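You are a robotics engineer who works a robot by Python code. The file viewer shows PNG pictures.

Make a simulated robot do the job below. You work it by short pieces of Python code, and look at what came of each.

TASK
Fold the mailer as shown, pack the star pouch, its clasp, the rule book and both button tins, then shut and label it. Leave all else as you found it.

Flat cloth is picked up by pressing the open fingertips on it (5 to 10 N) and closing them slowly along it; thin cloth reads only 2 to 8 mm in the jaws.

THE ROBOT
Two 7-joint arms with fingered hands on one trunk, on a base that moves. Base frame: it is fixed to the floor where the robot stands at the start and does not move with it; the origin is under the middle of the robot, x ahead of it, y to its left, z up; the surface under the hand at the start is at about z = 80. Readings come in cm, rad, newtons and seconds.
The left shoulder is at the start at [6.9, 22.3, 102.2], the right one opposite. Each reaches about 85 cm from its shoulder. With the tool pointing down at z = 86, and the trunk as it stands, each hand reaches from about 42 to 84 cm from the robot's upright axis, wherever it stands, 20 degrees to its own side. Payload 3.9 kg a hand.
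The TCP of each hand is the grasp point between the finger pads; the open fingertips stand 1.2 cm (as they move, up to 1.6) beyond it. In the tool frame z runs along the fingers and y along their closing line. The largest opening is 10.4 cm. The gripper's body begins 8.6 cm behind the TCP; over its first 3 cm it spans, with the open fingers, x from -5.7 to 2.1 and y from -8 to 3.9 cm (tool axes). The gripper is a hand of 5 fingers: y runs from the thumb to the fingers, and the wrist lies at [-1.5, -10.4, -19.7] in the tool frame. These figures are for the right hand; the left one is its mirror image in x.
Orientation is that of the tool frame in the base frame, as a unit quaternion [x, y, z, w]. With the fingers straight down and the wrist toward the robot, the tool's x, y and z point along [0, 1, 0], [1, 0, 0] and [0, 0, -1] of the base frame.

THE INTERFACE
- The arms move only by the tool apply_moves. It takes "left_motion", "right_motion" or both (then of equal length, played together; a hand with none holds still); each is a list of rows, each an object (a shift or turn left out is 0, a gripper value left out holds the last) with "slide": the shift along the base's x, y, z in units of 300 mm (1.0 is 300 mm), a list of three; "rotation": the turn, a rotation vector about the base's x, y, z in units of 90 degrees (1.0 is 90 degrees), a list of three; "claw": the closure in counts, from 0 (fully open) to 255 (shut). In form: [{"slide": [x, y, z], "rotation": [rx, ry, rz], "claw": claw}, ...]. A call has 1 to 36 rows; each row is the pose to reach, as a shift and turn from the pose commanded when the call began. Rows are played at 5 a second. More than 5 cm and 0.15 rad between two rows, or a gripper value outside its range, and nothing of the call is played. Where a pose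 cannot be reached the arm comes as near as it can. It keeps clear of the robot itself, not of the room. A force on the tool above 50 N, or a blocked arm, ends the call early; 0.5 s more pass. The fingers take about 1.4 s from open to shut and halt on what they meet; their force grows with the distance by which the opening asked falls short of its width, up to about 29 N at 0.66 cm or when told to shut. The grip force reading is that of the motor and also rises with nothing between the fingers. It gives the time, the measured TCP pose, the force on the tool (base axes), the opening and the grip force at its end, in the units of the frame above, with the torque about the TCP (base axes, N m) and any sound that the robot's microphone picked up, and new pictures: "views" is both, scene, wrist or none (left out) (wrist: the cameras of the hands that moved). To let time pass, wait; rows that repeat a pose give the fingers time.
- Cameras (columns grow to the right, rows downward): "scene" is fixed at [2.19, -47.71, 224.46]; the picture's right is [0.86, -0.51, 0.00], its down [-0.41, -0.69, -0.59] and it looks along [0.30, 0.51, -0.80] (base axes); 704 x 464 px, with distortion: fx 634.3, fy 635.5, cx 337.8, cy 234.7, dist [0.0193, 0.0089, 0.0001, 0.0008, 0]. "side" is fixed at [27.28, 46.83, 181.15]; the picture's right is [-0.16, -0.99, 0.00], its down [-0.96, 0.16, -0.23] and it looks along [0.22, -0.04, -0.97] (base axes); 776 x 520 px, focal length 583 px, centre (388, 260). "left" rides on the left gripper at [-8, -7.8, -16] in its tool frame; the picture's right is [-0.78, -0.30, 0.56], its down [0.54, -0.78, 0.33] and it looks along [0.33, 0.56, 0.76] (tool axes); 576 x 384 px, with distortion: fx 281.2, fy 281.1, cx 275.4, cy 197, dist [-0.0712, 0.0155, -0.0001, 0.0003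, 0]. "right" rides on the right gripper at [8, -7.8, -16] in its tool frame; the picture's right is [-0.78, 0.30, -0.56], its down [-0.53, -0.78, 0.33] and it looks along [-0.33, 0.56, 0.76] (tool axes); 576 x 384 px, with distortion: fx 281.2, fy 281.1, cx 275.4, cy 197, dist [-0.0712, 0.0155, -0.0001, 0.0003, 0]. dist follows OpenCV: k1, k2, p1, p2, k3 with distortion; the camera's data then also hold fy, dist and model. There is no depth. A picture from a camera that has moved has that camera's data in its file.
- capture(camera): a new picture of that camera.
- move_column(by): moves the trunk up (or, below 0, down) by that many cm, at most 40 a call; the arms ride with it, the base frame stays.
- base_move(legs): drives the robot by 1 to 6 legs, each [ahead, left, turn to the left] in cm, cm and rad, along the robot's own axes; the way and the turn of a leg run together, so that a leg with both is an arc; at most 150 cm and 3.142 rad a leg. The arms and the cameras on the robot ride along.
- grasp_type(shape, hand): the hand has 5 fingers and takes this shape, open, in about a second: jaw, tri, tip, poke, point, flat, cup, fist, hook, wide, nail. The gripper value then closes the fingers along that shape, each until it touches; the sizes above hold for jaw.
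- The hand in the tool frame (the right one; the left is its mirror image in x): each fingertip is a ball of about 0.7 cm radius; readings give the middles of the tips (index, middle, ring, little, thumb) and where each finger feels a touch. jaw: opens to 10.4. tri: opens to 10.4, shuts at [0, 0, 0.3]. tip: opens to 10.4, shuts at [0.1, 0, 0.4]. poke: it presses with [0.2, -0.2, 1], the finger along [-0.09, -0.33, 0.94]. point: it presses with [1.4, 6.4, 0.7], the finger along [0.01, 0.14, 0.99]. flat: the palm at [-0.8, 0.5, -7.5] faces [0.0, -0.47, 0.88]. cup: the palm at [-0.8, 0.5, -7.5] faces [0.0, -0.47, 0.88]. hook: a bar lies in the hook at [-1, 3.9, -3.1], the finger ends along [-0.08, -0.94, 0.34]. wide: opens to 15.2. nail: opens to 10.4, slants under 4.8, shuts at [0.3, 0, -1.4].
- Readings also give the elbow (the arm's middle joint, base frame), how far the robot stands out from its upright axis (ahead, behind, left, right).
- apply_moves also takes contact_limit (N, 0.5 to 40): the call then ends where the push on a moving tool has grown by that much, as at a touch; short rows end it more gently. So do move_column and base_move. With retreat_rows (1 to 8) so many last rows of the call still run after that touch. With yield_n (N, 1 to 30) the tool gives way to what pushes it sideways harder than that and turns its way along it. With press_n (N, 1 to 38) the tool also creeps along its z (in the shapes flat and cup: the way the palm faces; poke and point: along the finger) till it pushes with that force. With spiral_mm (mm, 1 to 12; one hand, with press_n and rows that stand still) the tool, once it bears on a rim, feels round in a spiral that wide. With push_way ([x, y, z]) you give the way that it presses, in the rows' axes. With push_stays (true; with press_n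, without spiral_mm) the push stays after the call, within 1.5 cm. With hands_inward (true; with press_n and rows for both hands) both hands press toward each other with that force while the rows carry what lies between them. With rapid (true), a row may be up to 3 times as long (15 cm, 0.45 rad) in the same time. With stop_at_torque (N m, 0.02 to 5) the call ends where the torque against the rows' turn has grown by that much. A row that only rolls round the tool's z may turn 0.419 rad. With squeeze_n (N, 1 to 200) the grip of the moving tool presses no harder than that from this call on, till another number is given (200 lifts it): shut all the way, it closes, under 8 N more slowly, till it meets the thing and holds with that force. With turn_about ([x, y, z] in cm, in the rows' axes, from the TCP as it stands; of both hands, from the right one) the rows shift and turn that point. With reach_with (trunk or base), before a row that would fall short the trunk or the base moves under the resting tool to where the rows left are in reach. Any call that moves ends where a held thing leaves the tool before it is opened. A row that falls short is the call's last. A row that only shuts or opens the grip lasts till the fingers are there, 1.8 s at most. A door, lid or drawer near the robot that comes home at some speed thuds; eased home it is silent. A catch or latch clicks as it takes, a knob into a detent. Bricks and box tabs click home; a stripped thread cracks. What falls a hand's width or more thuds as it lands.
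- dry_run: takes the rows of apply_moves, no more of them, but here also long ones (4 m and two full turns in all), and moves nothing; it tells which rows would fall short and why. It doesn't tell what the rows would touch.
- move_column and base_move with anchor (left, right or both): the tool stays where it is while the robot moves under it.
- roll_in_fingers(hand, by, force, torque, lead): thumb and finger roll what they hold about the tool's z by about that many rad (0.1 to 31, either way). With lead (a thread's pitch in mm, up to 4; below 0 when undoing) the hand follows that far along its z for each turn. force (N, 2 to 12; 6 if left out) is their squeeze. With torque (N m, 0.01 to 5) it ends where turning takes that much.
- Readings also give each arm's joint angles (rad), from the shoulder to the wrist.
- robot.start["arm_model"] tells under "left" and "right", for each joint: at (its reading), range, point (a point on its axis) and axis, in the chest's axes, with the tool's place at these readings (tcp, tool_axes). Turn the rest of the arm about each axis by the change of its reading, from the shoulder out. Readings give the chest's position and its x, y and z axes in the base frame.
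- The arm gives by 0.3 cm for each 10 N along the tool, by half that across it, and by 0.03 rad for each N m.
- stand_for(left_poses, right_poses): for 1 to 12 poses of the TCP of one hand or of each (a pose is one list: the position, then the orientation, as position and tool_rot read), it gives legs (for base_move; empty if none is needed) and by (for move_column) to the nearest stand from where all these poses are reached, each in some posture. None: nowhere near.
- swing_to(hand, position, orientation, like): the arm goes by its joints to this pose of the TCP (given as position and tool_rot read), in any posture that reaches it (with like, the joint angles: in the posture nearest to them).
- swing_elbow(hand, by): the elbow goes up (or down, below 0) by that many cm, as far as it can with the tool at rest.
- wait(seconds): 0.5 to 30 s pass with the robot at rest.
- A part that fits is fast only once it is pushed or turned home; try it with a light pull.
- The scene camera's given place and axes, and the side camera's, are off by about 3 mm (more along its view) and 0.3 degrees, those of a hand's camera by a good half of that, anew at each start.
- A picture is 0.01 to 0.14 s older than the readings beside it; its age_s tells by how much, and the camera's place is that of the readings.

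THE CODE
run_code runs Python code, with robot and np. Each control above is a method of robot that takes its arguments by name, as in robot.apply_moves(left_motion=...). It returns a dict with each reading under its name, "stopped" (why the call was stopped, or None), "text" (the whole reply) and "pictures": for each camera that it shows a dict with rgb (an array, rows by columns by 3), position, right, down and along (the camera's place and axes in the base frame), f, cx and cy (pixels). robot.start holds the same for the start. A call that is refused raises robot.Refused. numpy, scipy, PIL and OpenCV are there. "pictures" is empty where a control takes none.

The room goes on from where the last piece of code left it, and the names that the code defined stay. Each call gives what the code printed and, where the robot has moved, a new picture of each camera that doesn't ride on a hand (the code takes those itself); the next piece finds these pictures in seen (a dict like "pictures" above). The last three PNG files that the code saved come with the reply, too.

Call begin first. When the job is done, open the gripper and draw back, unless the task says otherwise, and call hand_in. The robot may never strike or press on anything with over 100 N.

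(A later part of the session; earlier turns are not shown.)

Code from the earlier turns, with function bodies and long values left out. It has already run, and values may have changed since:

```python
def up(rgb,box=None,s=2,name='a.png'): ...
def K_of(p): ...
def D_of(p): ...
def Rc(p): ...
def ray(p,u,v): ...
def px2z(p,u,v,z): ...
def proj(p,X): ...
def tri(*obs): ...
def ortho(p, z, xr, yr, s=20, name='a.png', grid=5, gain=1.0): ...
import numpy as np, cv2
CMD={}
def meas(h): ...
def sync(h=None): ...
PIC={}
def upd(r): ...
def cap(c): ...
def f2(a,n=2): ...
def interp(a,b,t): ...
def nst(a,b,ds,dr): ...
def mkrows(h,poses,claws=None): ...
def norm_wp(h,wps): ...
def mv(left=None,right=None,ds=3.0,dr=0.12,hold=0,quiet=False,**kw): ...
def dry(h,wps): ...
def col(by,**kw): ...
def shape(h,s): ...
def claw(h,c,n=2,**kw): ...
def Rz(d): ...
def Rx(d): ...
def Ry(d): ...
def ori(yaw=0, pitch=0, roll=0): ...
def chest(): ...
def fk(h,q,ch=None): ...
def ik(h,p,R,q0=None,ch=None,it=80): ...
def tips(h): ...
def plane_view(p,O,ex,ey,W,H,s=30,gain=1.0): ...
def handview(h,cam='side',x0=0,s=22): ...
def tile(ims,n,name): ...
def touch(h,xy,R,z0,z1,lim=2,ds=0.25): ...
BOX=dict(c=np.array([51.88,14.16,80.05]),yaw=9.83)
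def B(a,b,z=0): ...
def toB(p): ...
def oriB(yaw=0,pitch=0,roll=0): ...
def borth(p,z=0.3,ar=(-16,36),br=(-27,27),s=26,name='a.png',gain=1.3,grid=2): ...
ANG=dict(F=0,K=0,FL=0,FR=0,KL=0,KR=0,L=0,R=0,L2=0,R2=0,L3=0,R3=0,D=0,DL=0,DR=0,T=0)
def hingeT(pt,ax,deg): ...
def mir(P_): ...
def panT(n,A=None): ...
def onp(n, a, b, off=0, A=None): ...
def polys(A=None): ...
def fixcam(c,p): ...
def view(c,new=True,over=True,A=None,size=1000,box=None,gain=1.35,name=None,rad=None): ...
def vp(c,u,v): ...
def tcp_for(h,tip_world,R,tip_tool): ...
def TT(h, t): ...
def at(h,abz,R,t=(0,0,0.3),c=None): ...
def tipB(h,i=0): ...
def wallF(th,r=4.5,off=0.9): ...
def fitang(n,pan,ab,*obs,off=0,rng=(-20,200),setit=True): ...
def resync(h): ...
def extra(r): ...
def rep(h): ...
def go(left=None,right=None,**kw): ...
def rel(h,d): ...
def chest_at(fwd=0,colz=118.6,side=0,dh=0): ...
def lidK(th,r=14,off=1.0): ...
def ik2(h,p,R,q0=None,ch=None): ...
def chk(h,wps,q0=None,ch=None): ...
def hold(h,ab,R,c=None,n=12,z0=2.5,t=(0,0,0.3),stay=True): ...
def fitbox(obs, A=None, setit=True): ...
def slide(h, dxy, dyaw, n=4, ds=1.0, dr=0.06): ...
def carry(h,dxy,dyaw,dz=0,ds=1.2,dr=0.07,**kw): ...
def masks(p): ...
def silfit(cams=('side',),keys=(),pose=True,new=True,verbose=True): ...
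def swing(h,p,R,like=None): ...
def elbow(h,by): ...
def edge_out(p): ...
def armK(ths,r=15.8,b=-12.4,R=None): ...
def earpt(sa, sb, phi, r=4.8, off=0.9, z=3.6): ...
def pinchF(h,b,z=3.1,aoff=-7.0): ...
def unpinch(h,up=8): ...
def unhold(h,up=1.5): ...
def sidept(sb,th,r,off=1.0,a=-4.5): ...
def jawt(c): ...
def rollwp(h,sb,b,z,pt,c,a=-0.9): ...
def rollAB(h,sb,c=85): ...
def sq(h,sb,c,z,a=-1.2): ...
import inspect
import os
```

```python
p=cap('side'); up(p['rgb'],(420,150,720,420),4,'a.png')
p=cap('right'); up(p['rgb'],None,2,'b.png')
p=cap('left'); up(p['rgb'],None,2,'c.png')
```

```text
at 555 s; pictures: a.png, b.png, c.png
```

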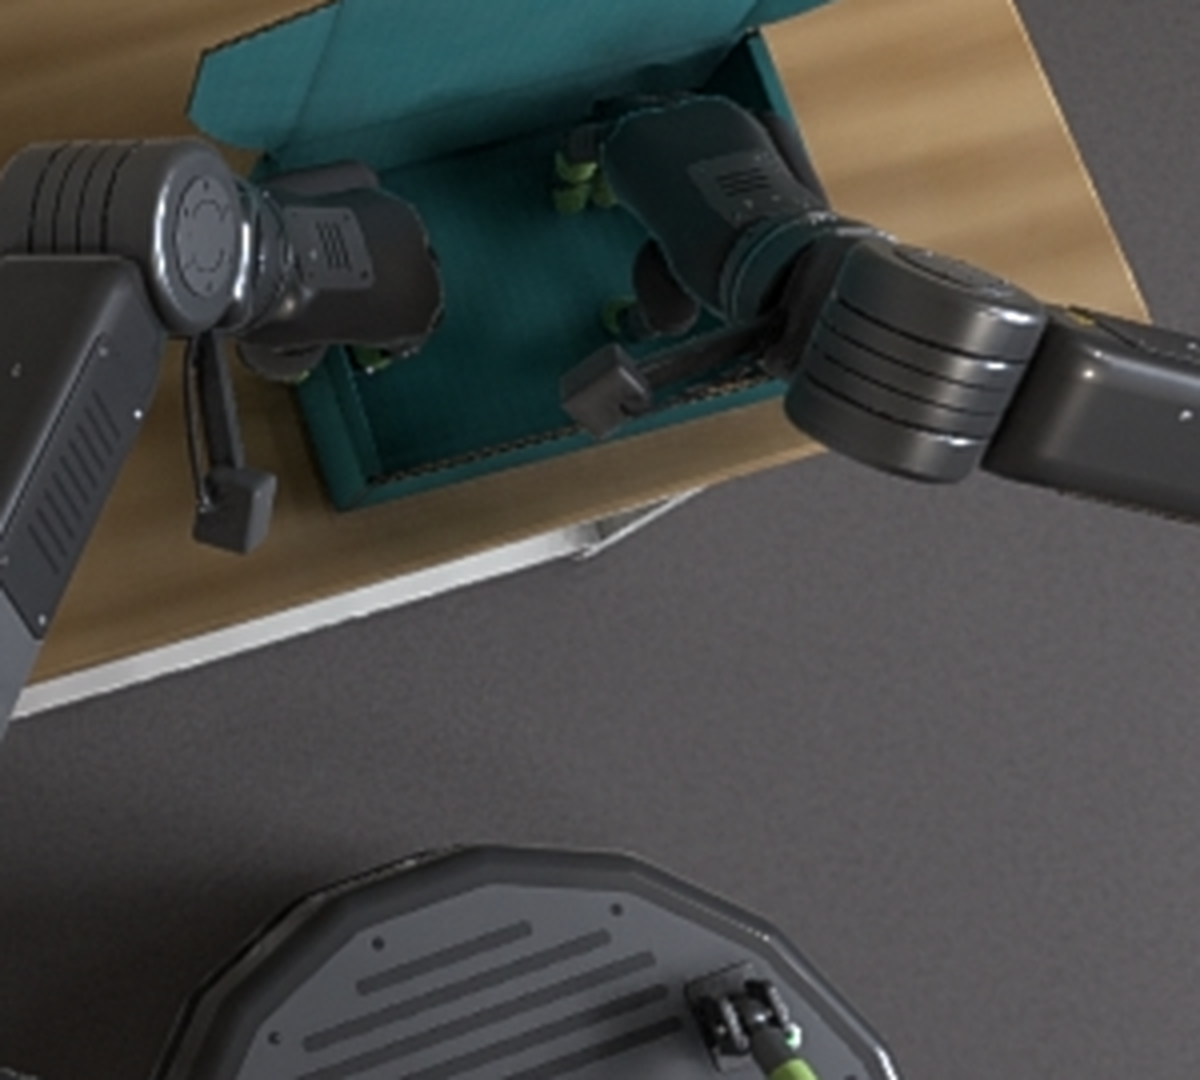

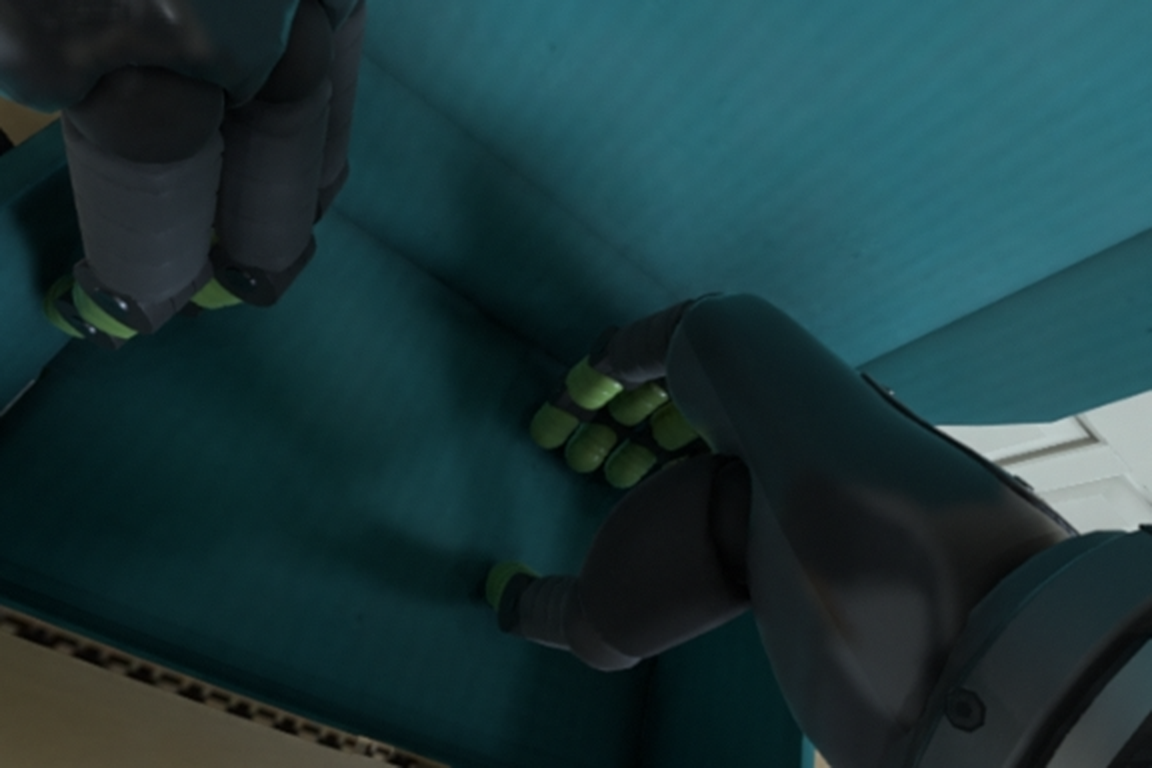

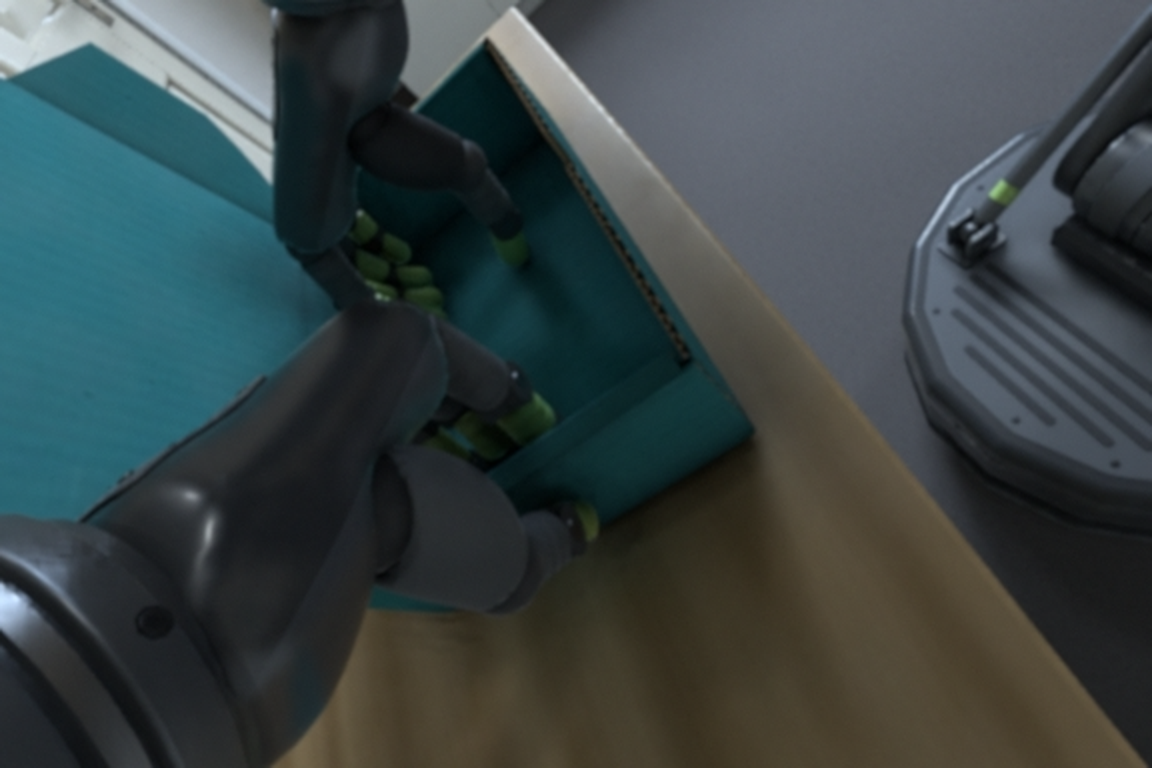

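```python
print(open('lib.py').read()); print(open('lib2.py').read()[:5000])
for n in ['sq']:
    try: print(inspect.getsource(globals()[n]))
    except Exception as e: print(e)
p=PIC['right']; up(np.clip(p['rgb']*3.0,0,255).astype(np.uint8),(0,120,120,260),8,'a.png')
p=PIC['left']; up(np.clip(p['rgb']*2.2,0,255).astype(np.uint8),(200,140,400,290),6,'b.png')
```

```text
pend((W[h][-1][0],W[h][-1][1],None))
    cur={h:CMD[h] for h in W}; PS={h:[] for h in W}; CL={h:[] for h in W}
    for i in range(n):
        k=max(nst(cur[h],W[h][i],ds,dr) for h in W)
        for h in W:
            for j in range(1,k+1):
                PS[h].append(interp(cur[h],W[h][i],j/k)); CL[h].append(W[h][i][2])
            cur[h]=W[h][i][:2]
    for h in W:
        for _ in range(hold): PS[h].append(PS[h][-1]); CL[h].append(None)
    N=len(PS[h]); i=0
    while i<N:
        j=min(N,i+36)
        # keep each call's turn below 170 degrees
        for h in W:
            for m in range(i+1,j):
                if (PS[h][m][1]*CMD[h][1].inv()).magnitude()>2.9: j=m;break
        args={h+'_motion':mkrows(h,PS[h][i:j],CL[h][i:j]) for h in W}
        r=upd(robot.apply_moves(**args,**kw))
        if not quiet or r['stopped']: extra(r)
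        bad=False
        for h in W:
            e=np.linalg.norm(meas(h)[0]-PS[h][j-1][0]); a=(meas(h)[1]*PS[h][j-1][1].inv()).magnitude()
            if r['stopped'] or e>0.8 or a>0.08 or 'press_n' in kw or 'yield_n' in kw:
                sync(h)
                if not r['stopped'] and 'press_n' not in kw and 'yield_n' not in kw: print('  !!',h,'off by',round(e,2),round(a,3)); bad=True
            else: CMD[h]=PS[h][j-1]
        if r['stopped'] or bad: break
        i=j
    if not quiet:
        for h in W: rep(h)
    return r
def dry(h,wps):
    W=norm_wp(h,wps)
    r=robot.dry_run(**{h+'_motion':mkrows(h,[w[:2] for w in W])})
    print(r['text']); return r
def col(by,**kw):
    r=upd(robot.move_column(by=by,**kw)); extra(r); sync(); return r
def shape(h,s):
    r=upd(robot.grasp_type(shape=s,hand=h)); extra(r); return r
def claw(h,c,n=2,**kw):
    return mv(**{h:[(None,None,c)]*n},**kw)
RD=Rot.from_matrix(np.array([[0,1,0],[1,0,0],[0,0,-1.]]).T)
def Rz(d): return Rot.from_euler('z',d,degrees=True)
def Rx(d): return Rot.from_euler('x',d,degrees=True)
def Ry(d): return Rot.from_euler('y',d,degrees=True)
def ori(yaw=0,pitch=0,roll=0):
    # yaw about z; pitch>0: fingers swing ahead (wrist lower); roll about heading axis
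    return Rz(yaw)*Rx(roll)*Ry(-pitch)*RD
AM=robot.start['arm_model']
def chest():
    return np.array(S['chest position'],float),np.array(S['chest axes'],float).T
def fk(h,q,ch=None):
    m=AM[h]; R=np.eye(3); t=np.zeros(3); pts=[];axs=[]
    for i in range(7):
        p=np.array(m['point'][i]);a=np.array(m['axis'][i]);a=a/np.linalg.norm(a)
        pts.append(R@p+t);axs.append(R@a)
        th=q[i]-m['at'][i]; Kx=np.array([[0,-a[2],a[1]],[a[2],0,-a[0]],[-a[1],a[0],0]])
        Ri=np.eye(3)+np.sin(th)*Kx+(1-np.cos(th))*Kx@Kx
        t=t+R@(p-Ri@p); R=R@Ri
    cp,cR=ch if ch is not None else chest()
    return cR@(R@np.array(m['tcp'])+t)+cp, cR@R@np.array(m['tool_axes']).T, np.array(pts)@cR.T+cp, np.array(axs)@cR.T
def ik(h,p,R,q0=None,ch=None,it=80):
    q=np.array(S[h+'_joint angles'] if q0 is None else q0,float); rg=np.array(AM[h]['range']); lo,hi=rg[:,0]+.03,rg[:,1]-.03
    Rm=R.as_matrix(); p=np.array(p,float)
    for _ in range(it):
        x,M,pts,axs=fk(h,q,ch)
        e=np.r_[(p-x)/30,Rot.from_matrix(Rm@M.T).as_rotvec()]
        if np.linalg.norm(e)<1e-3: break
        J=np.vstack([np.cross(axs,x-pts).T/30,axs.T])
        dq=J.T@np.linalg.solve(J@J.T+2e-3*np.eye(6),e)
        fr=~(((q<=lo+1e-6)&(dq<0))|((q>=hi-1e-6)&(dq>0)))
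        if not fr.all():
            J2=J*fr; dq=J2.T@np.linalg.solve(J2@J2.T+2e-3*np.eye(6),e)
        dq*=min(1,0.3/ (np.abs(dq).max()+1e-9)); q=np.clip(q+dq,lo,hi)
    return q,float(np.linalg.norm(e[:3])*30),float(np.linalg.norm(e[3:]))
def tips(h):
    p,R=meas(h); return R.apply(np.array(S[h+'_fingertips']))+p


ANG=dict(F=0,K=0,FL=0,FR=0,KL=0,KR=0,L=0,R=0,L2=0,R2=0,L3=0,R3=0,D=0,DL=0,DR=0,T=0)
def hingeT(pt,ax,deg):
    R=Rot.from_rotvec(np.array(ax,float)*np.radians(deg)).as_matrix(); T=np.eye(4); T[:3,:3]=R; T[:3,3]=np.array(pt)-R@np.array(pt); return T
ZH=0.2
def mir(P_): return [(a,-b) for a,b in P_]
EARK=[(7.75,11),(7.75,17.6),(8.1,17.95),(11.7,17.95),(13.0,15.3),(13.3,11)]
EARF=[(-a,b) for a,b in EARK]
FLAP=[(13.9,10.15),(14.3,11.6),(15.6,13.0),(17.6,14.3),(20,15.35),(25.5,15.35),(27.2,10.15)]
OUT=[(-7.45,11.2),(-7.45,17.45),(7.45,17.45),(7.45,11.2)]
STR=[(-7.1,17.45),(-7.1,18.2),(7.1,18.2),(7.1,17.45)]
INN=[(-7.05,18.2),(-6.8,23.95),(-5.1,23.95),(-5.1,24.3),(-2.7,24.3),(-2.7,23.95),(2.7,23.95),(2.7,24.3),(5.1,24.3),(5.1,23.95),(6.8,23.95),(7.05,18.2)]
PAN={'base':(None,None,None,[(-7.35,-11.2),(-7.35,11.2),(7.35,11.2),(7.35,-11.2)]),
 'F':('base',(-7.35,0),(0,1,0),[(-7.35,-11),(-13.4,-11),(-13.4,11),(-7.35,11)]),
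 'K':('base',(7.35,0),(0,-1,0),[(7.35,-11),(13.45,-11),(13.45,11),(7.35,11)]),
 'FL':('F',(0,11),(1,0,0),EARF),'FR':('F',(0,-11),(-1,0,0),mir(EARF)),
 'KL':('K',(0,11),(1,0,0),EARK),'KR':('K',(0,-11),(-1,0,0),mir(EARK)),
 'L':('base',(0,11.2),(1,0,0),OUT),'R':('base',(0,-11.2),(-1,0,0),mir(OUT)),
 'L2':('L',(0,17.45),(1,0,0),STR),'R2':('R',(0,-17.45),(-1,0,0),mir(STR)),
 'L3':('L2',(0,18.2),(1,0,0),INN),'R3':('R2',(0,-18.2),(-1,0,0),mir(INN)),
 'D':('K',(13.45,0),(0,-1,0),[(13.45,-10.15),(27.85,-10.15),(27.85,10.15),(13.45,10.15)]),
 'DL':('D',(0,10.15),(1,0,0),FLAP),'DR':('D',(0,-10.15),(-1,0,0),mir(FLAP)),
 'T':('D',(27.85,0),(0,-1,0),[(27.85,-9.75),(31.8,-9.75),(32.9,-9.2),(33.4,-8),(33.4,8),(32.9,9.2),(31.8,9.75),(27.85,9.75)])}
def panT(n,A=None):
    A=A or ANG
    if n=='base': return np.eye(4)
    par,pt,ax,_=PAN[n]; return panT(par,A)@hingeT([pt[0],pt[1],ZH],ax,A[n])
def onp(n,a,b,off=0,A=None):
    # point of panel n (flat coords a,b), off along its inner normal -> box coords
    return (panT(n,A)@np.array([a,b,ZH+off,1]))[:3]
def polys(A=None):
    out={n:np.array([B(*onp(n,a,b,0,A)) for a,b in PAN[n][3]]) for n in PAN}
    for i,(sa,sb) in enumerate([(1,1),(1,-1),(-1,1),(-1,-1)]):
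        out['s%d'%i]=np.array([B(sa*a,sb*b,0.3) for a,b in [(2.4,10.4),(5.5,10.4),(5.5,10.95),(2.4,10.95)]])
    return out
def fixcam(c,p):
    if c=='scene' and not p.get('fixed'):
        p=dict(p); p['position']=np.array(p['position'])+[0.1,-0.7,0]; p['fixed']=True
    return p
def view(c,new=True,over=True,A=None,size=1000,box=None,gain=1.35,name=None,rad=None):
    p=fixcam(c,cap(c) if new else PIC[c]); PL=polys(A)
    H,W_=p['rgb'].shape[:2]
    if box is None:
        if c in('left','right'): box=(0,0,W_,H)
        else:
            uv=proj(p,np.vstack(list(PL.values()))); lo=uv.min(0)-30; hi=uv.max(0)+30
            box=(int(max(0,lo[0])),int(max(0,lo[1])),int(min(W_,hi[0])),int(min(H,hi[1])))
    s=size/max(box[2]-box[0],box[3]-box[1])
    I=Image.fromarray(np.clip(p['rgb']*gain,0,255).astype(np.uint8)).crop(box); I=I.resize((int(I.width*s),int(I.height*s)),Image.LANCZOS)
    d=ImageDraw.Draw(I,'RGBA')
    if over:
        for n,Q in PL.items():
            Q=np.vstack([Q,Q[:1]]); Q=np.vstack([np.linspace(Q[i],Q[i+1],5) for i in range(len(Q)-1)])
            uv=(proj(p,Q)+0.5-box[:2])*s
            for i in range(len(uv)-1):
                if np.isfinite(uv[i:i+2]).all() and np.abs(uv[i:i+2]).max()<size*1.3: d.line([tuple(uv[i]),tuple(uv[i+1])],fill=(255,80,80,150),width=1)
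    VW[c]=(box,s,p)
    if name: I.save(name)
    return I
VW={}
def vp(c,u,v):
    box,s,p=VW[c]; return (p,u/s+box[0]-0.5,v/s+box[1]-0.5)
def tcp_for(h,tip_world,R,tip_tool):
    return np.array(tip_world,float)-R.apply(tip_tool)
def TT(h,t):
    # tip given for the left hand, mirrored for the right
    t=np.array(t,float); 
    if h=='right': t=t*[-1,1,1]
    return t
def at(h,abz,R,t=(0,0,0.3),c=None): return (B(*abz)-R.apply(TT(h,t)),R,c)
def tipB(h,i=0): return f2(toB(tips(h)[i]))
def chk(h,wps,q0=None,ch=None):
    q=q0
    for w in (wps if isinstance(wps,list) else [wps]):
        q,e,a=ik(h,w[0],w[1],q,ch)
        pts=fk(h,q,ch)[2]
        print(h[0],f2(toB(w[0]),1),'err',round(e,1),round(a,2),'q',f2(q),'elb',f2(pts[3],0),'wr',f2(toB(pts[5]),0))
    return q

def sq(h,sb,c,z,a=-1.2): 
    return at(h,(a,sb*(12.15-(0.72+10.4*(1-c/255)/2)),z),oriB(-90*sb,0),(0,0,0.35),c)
at 555 s; pictures: a.png, b.png
```

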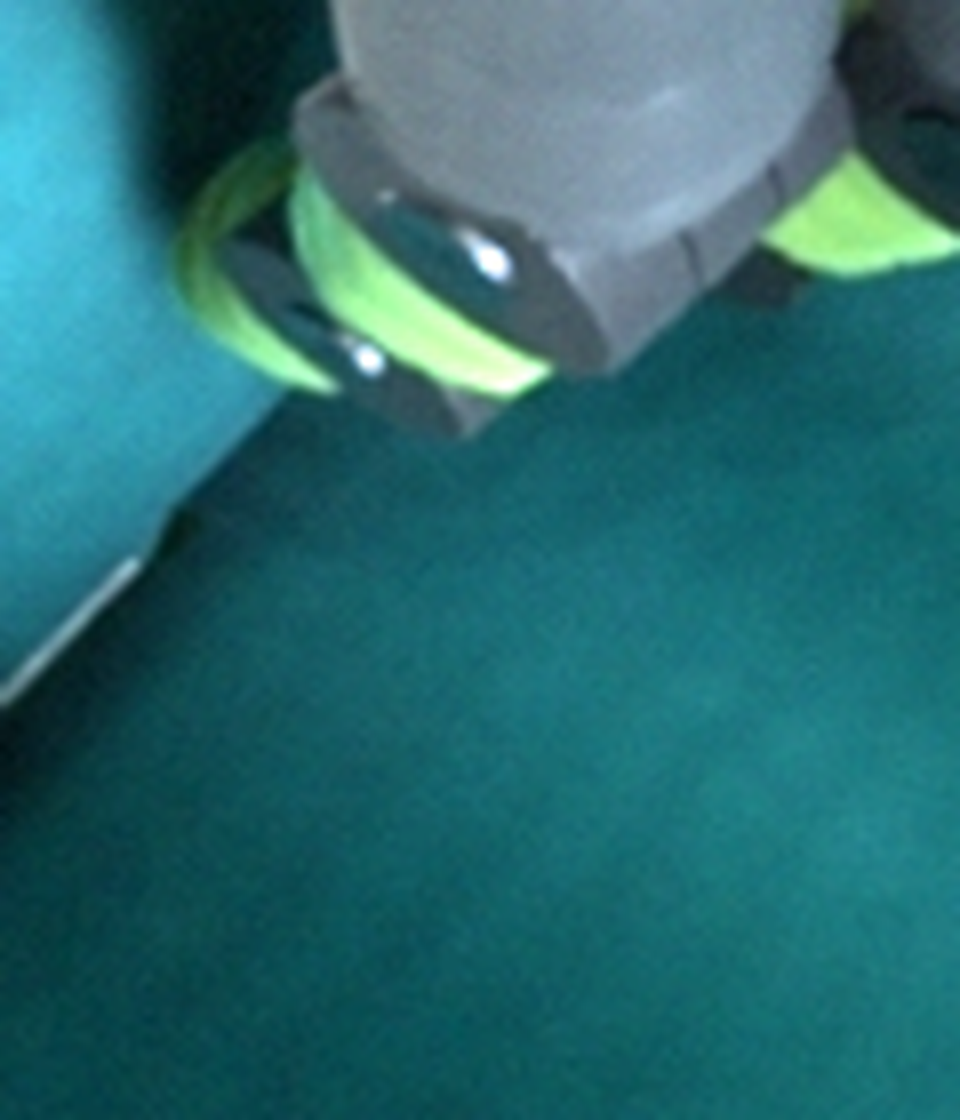

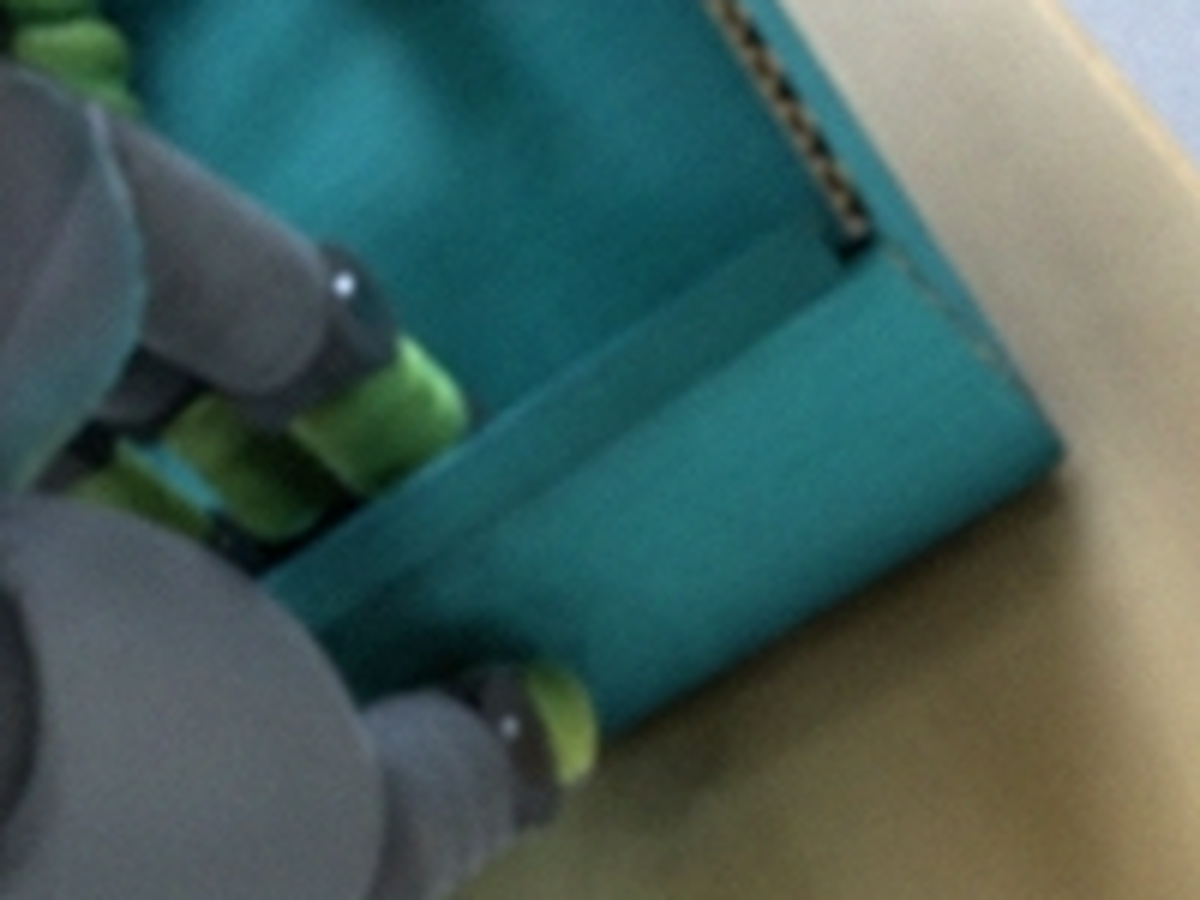

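```python
r=mv(left=[(None,None,232)]*4)
r=mv(left=[(None,None,222)]*4)
p=cap('right'); up(np.clip(p['rgb']*3.0,0,255).astype(np.uint8),(0,120,120,260),7,'a.png')
p=cap('left'); up(np.clip(p['rgb']*2.2,0,255).astype(np.uint8),(200,140,400,290),5,'b.png')
print(r['text'])
```

```text
> left_mean force: [-1.15, -1.23, 1.15]
   > left_touch: [[-0.56, 0.65, 0.29], [1.0, 0.61, 0.23], [2.72, 0.5, -0.09], -, [-0.08, -0.34, 0.18]]
   > right_mean force: [0.05, 4.01, 15.52]
   > right_still pressing with: 16
   > right_touch: [-, -, -, -, [0.39, -3.33, 1.15]]
   > heard: click, click
L tcpB [-1.0, 11.2, 2.9] idx [-1.6, 10.0, 2.7] thumb [-1.2, 12.1, 2.8] FB [-0.1, -1.6, 1.2] gap 1.25 gf 9.3 q [1.4, 0.6, -1.8, 1.3, 2.1, -0.9, -1.2]
   > left_mean force: [0.44, -1.26, 0.78]
   > left_touch: [[-0.56, 0.63, 0.34], -, [2.73, 0.58, -0.06], -, -]
   > right_mean force: [0.26, 3.9, 15.66]
   > right_still pressing with: 16
   > right_touch: [-, -, -, -, [0.34, -3.42, 1.21]]
L tcpB [-1.0, 11.2, 2.9] idx [-1.6, 9.9, 2.5] thumb [-1.2, 12.3, 2.8] FB [0.3, -0.3, 0.5] gap 1.25 gf 0.1 q [1.4, 0.6, -1.8, 1.3, 2.1, -0.9, -1.2]
time_s: 557.6
left_position: [50.53, 23.74, 82.94]
left_tool_rot: [0.999, 0.041, -0.001, 0.0]
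left_contact_force: [0.3, -0.3, 0.5]
left_mean force: [0.44, -1.26, 0.78]
left_wrist_torque: [0.01, -0.01, -0.01]
left_finger_gap: 1.25
left_gripper_force: 0.1
left_shape: jaw
left_fingertips: [[-0.57, 1.36, 0.36], [1.11, 1.28, 0.4], [2.68, 1.19, -0.07], [4.29, 1.21, -1.2], [-0.18, -1.05, 0.14]]
left_touch: [[-0.56, 0.63, 0.34], -, [2.73, 0.58, -0.06], -, -]
left_joint angles: [1.407, 0.555, -1.759, 1.302, 2.114, -0.909, -1.196]
left_elbow: [26.37, 48.51, 112.26]
right_position: [53.45, 9.26, 81.53]
right_tool_rot: [0.678, 0.735, 0.013, 0.005]
right_contact_force: [-0.1, 3.2, 15.1]
right_mean force: [0.26, 3.9, 15.66]
right_still pressing with: 16
right_wrist_torque: [0.06, 0.5, -0.11]
right_finger_gap: 4.41
right_gripper_force: 0.0
right_shape: jaw
right_fingertips: [[0.56, 2.9, 0.4], [-1.04, 2.81, 0.37], [-2.74, 2.88, -0.05], [-4.33, 3.14, -1.2], [0.01, -2.87, 0.29]]
right_touch: [-, -, -, -, [0.34, -3.42, 1.21]]
right_joint angles: [0.749, 0.344, -1.038, 1.733, 0.19, -1.501, 1.117]
right_elbow: [31.89, -20.88, 95.48]
left joints allow a turn about the tool's z of: [1.92, -0.524]
trunk travel left (down, up): [-30.1, 9.0]
robot x, y, heading: [3.34, 6.28, 0.173]
stands out: [57.4, 36.7, 45.4, 38.8]
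chest position: [1.3, 5.95, 118.6]
chest axes: [[0.9846, 0.172, -0.0319], [-0.1721, 0.9851, -0.0011], [0.0312, 0.0066, 0.9995]]
at 558 s; pictures: scene, side, a.png, b.png
```

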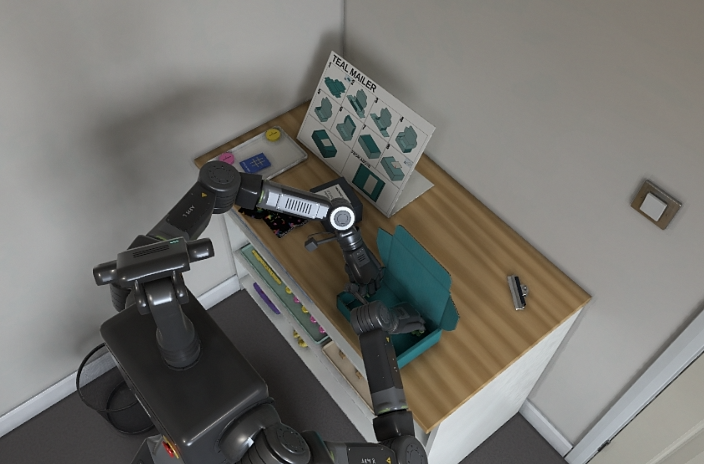

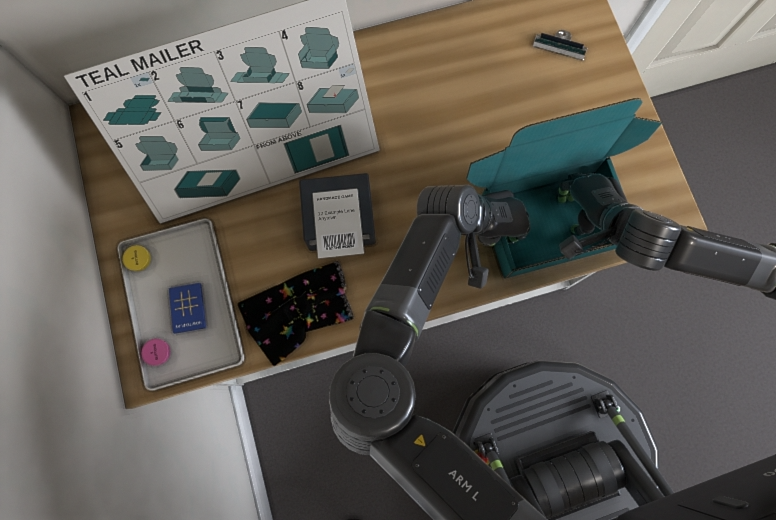

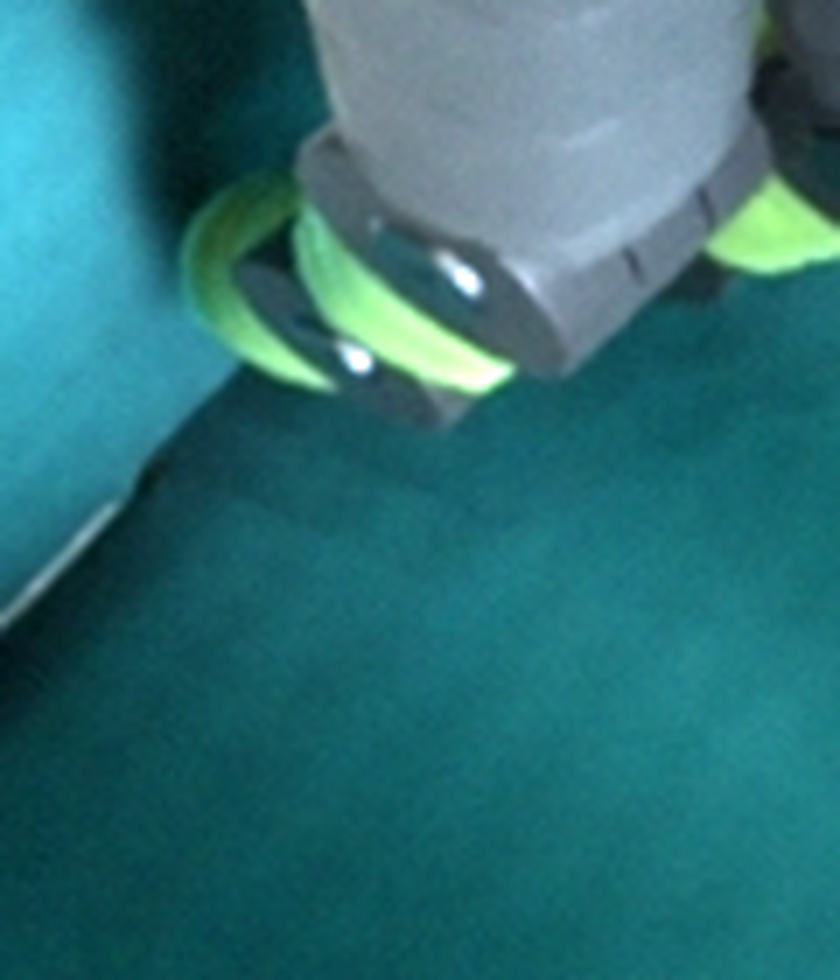

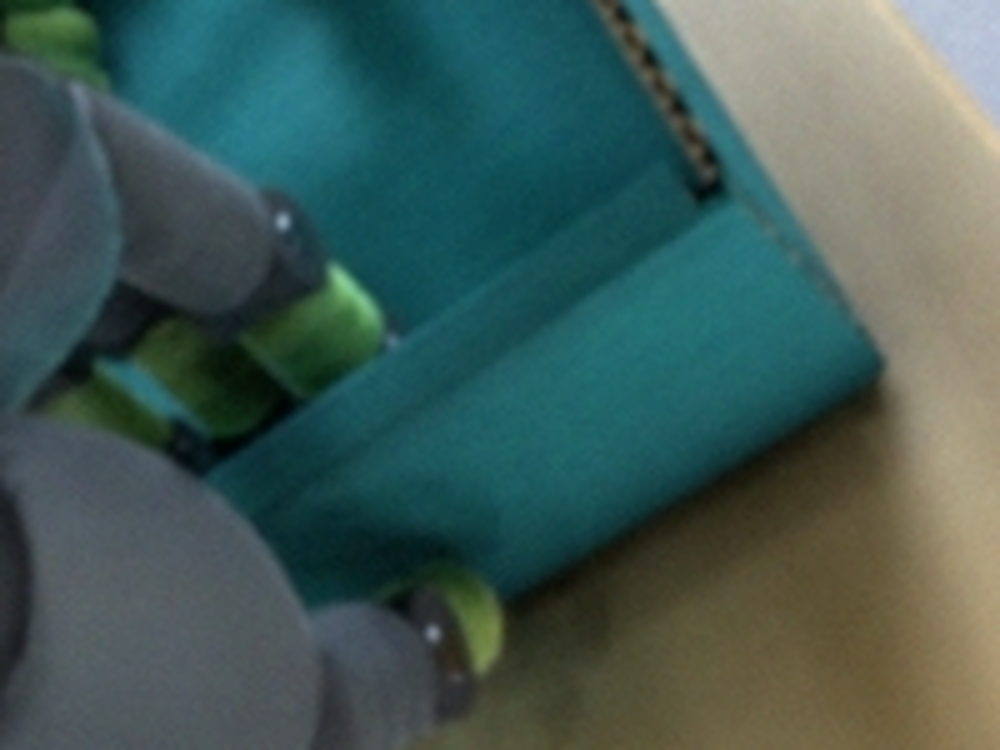

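```python
for k in ['L','L2','L3','KL','FL']: ANG[k]=90
r=mv(left=[(None,None,170)]*4)
sync('left')
go(left=[rel('left',(0,0,9))],ds=1.5)
unhold('right')
go(right=[rel('right',(-1.5,0,10))],ds=1.5)
go(left=[(CMD['left'][0]+[-4,12,4],None)],right=[(CMD['right'][0]+[-6,-16,4],None)])
silfit(('side','scene'),keys=('D','DR','DL','T'))
a=view('side',False,size=800);b=view('scene',False,size=800)
a.save('a.png');b.save('b.png')
```

```text
> left_mean force: [0.12, -0.17, 0.02]
   > right_mean force: [0.06, 3.75, 15.86]
   > right_still pressing with: 16
   > right_touch: [-, -, -, -, [0.45, -3.26, 1.28]]
L tcpB [-1.0, 11.2, 2.9] idx [-1.6, 8.9, 2.5] thumb [-1.0, 13.7, 2.6] FB [0.0, 0.5, -0.5] gap 3.4 gf 0.0 q [1.4, 0.6, -1.8, 1.3, 2.1, -0.9, -1.2]
   > right_still pressing with: 16
   > right_touch: [-, -, -, -, [0.37, -3.26, 1.16]]
L tcpB [-1.0, 11.2, 11.8] idx [-1.6, 8.9, 11.4] thumb [-1.0, 13.7, 11.4] FB [-0.1, 0.1, -1.0] gap 3.42 gf 0.1 q [1.6, 0.6, -1.8, 1.4, 2.2, -1.0, -1.1]
  !! right off by 0.97 0.012
R tcpB [-0.8, -3.5, 12.9] idx [2.1, -3.0, 12.6] thumb [-3.7, -3.5, 12.5] FB [-0.3, -0.4, 0.0] gap 4.4 gf 0.1 q [0.9, 0.3, -0.9, 1.9, 0.3, -1.8, 1.1]
L tcpB [-4.1, 23.5, 15.7] idx [-4.7, 21.1, 15.4] thumb [-4.1, 26.0, 15.4] FB [-0.1, -0.3, -0.4] gap 3.42 gf 0.1 q [1.6, 0.9, -1.7, 1.5, 2.2, -1.2, -1.2]
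R tcpB [-8.2, -19.1, 16.8] idx [-5.3, -18.5, 16.5] thumb [-11.1, -19.1, 16.4] FB [0.3, -0.3, -0.2] gap 4.4 gf 0.1 q [0.7, 0.8, -0.6, 2.4, 0.6, -1.8, 1.0]
fit c [52.56, 12.85, 80.05] yaw 5.9 {'D': -4.0, 'DR': 11.6, 'DL': -0.9, 'T': 1.7} moved [0.07, 0.22, 0.0] 1.2
at 565 s; pictures: scene, side, a.png, b.png
```

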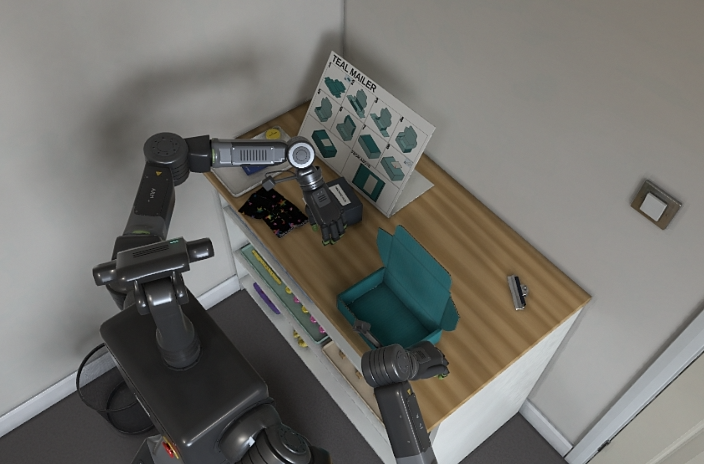

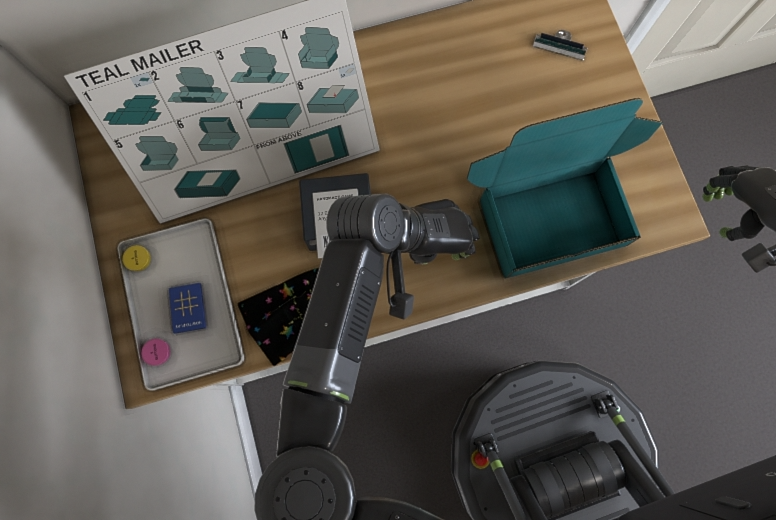

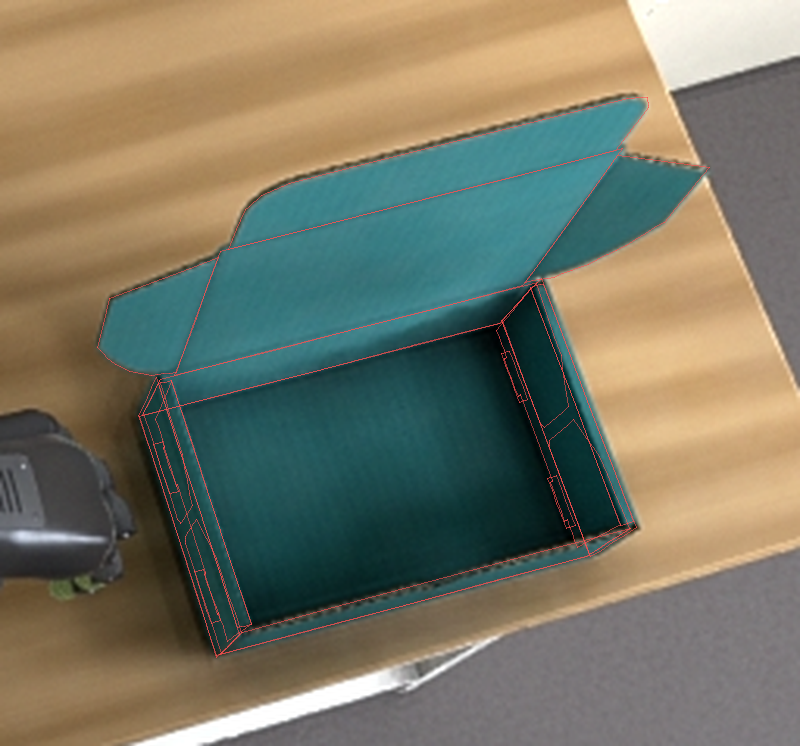

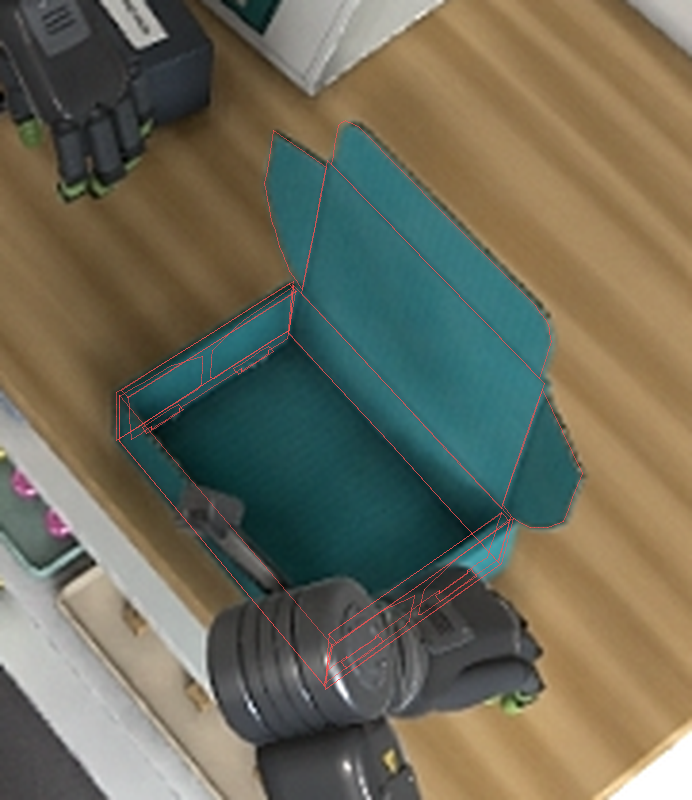

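```python
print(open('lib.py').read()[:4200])
go(left=[([42,44,102],ori(-40),100),([42,52,100],ori(5),100)])
p=cap('side'); ortho(p,80.3,(30,70),(40,95),16,'a.png')
p=cap('left'); up(p['rgb'],None,2,'b.png')
```

```text
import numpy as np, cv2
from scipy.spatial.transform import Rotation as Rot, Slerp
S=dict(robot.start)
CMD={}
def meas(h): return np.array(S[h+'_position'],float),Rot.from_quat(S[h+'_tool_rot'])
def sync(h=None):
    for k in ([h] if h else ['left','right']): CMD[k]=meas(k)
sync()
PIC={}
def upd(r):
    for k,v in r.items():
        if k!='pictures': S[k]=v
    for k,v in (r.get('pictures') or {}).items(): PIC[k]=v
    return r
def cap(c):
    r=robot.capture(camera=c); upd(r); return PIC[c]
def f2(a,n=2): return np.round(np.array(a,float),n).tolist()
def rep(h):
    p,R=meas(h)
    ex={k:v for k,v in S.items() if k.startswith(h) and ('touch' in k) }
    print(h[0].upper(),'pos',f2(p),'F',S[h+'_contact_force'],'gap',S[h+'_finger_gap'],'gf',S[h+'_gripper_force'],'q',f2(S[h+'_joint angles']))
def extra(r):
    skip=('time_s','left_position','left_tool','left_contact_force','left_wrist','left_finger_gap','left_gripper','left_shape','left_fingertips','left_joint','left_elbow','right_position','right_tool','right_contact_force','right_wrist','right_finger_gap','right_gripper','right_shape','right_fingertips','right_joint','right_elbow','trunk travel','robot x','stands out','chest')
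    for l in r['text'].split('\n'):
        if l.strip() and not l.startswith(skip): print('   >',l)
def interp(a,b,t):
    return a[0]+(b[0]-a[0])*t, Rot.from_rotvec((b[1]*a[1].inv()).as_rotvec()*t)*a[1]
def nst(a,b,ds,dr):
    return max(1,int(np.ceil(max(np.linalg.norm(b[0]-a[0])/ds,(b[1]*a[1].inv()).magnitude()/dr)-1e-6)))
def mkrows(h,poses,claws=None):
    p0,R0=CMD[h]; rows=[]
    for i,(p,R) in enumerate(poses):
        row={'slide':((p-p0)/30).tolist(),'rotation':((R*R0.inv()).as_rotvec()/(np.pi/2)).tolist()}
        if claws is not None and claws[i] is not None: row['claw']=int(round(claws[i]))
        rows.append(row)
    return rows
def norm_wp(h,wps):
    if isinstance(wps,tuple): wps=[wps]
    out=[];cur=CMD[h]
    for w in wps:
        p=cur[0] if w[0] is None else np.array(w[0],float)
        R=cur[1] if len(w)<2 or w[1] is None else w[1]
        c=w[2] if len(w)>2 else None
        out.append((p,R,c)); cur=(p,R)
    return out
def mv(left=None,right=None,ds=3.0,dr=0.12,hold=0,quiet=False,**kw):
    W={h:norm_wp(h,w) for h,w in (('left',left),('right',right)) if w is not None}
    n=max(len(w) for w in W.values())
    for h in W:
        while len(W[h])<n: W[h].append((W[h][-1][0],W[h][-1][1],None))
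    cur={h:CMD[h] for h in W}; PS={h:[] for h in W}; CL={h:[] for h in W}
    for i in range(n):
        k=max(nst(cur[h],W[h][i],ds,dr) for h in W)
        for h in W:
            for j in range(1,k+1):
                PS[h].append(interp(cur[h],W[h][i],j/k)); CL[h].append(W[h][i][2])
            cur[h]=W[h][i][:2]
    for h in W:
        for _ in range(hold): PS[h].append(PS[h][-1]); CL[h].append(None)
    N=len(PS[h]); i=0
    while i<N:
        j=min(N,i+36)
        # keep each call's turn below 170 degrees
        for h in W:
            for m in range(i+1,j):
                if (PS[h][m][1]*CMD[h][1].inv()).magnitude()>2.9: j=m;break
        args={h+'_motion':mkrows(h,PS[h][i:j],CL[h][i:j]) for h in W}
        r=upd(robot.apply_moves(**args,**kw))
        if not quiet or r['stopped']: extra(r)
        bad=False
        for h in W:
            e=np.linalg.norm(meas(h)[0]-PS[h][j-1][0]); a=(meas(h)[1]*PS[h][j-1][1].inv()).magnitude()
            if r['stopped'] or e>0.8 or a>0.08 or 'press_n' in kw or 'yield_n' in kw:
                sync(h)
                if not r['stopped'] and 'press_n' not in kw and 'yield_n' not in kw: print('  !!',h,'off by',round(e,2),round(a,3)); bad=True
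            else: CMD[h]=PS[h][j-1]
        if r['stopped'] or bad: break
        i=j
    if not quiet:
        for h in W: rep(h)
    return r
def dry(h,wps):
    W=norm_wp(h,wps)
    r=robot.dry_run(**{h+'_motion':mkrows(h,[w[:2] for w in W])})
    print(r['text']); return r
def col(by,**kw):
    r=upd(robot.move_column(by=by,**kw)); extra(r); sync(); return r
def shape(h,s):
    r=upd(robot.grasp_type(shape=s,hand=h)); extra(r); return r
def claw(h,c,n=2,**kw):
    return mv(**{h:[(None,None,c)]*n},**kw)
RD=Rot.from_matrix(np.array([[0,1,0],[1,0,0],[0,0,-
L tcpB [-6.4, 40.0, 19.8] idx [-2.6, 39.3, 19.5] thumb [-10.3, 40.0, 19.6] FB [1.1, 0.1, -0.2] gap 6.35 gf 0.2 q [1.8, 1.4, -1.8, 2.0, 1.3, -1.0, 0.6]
at 569 s; pictures: scene, side, a.png, b.png
```

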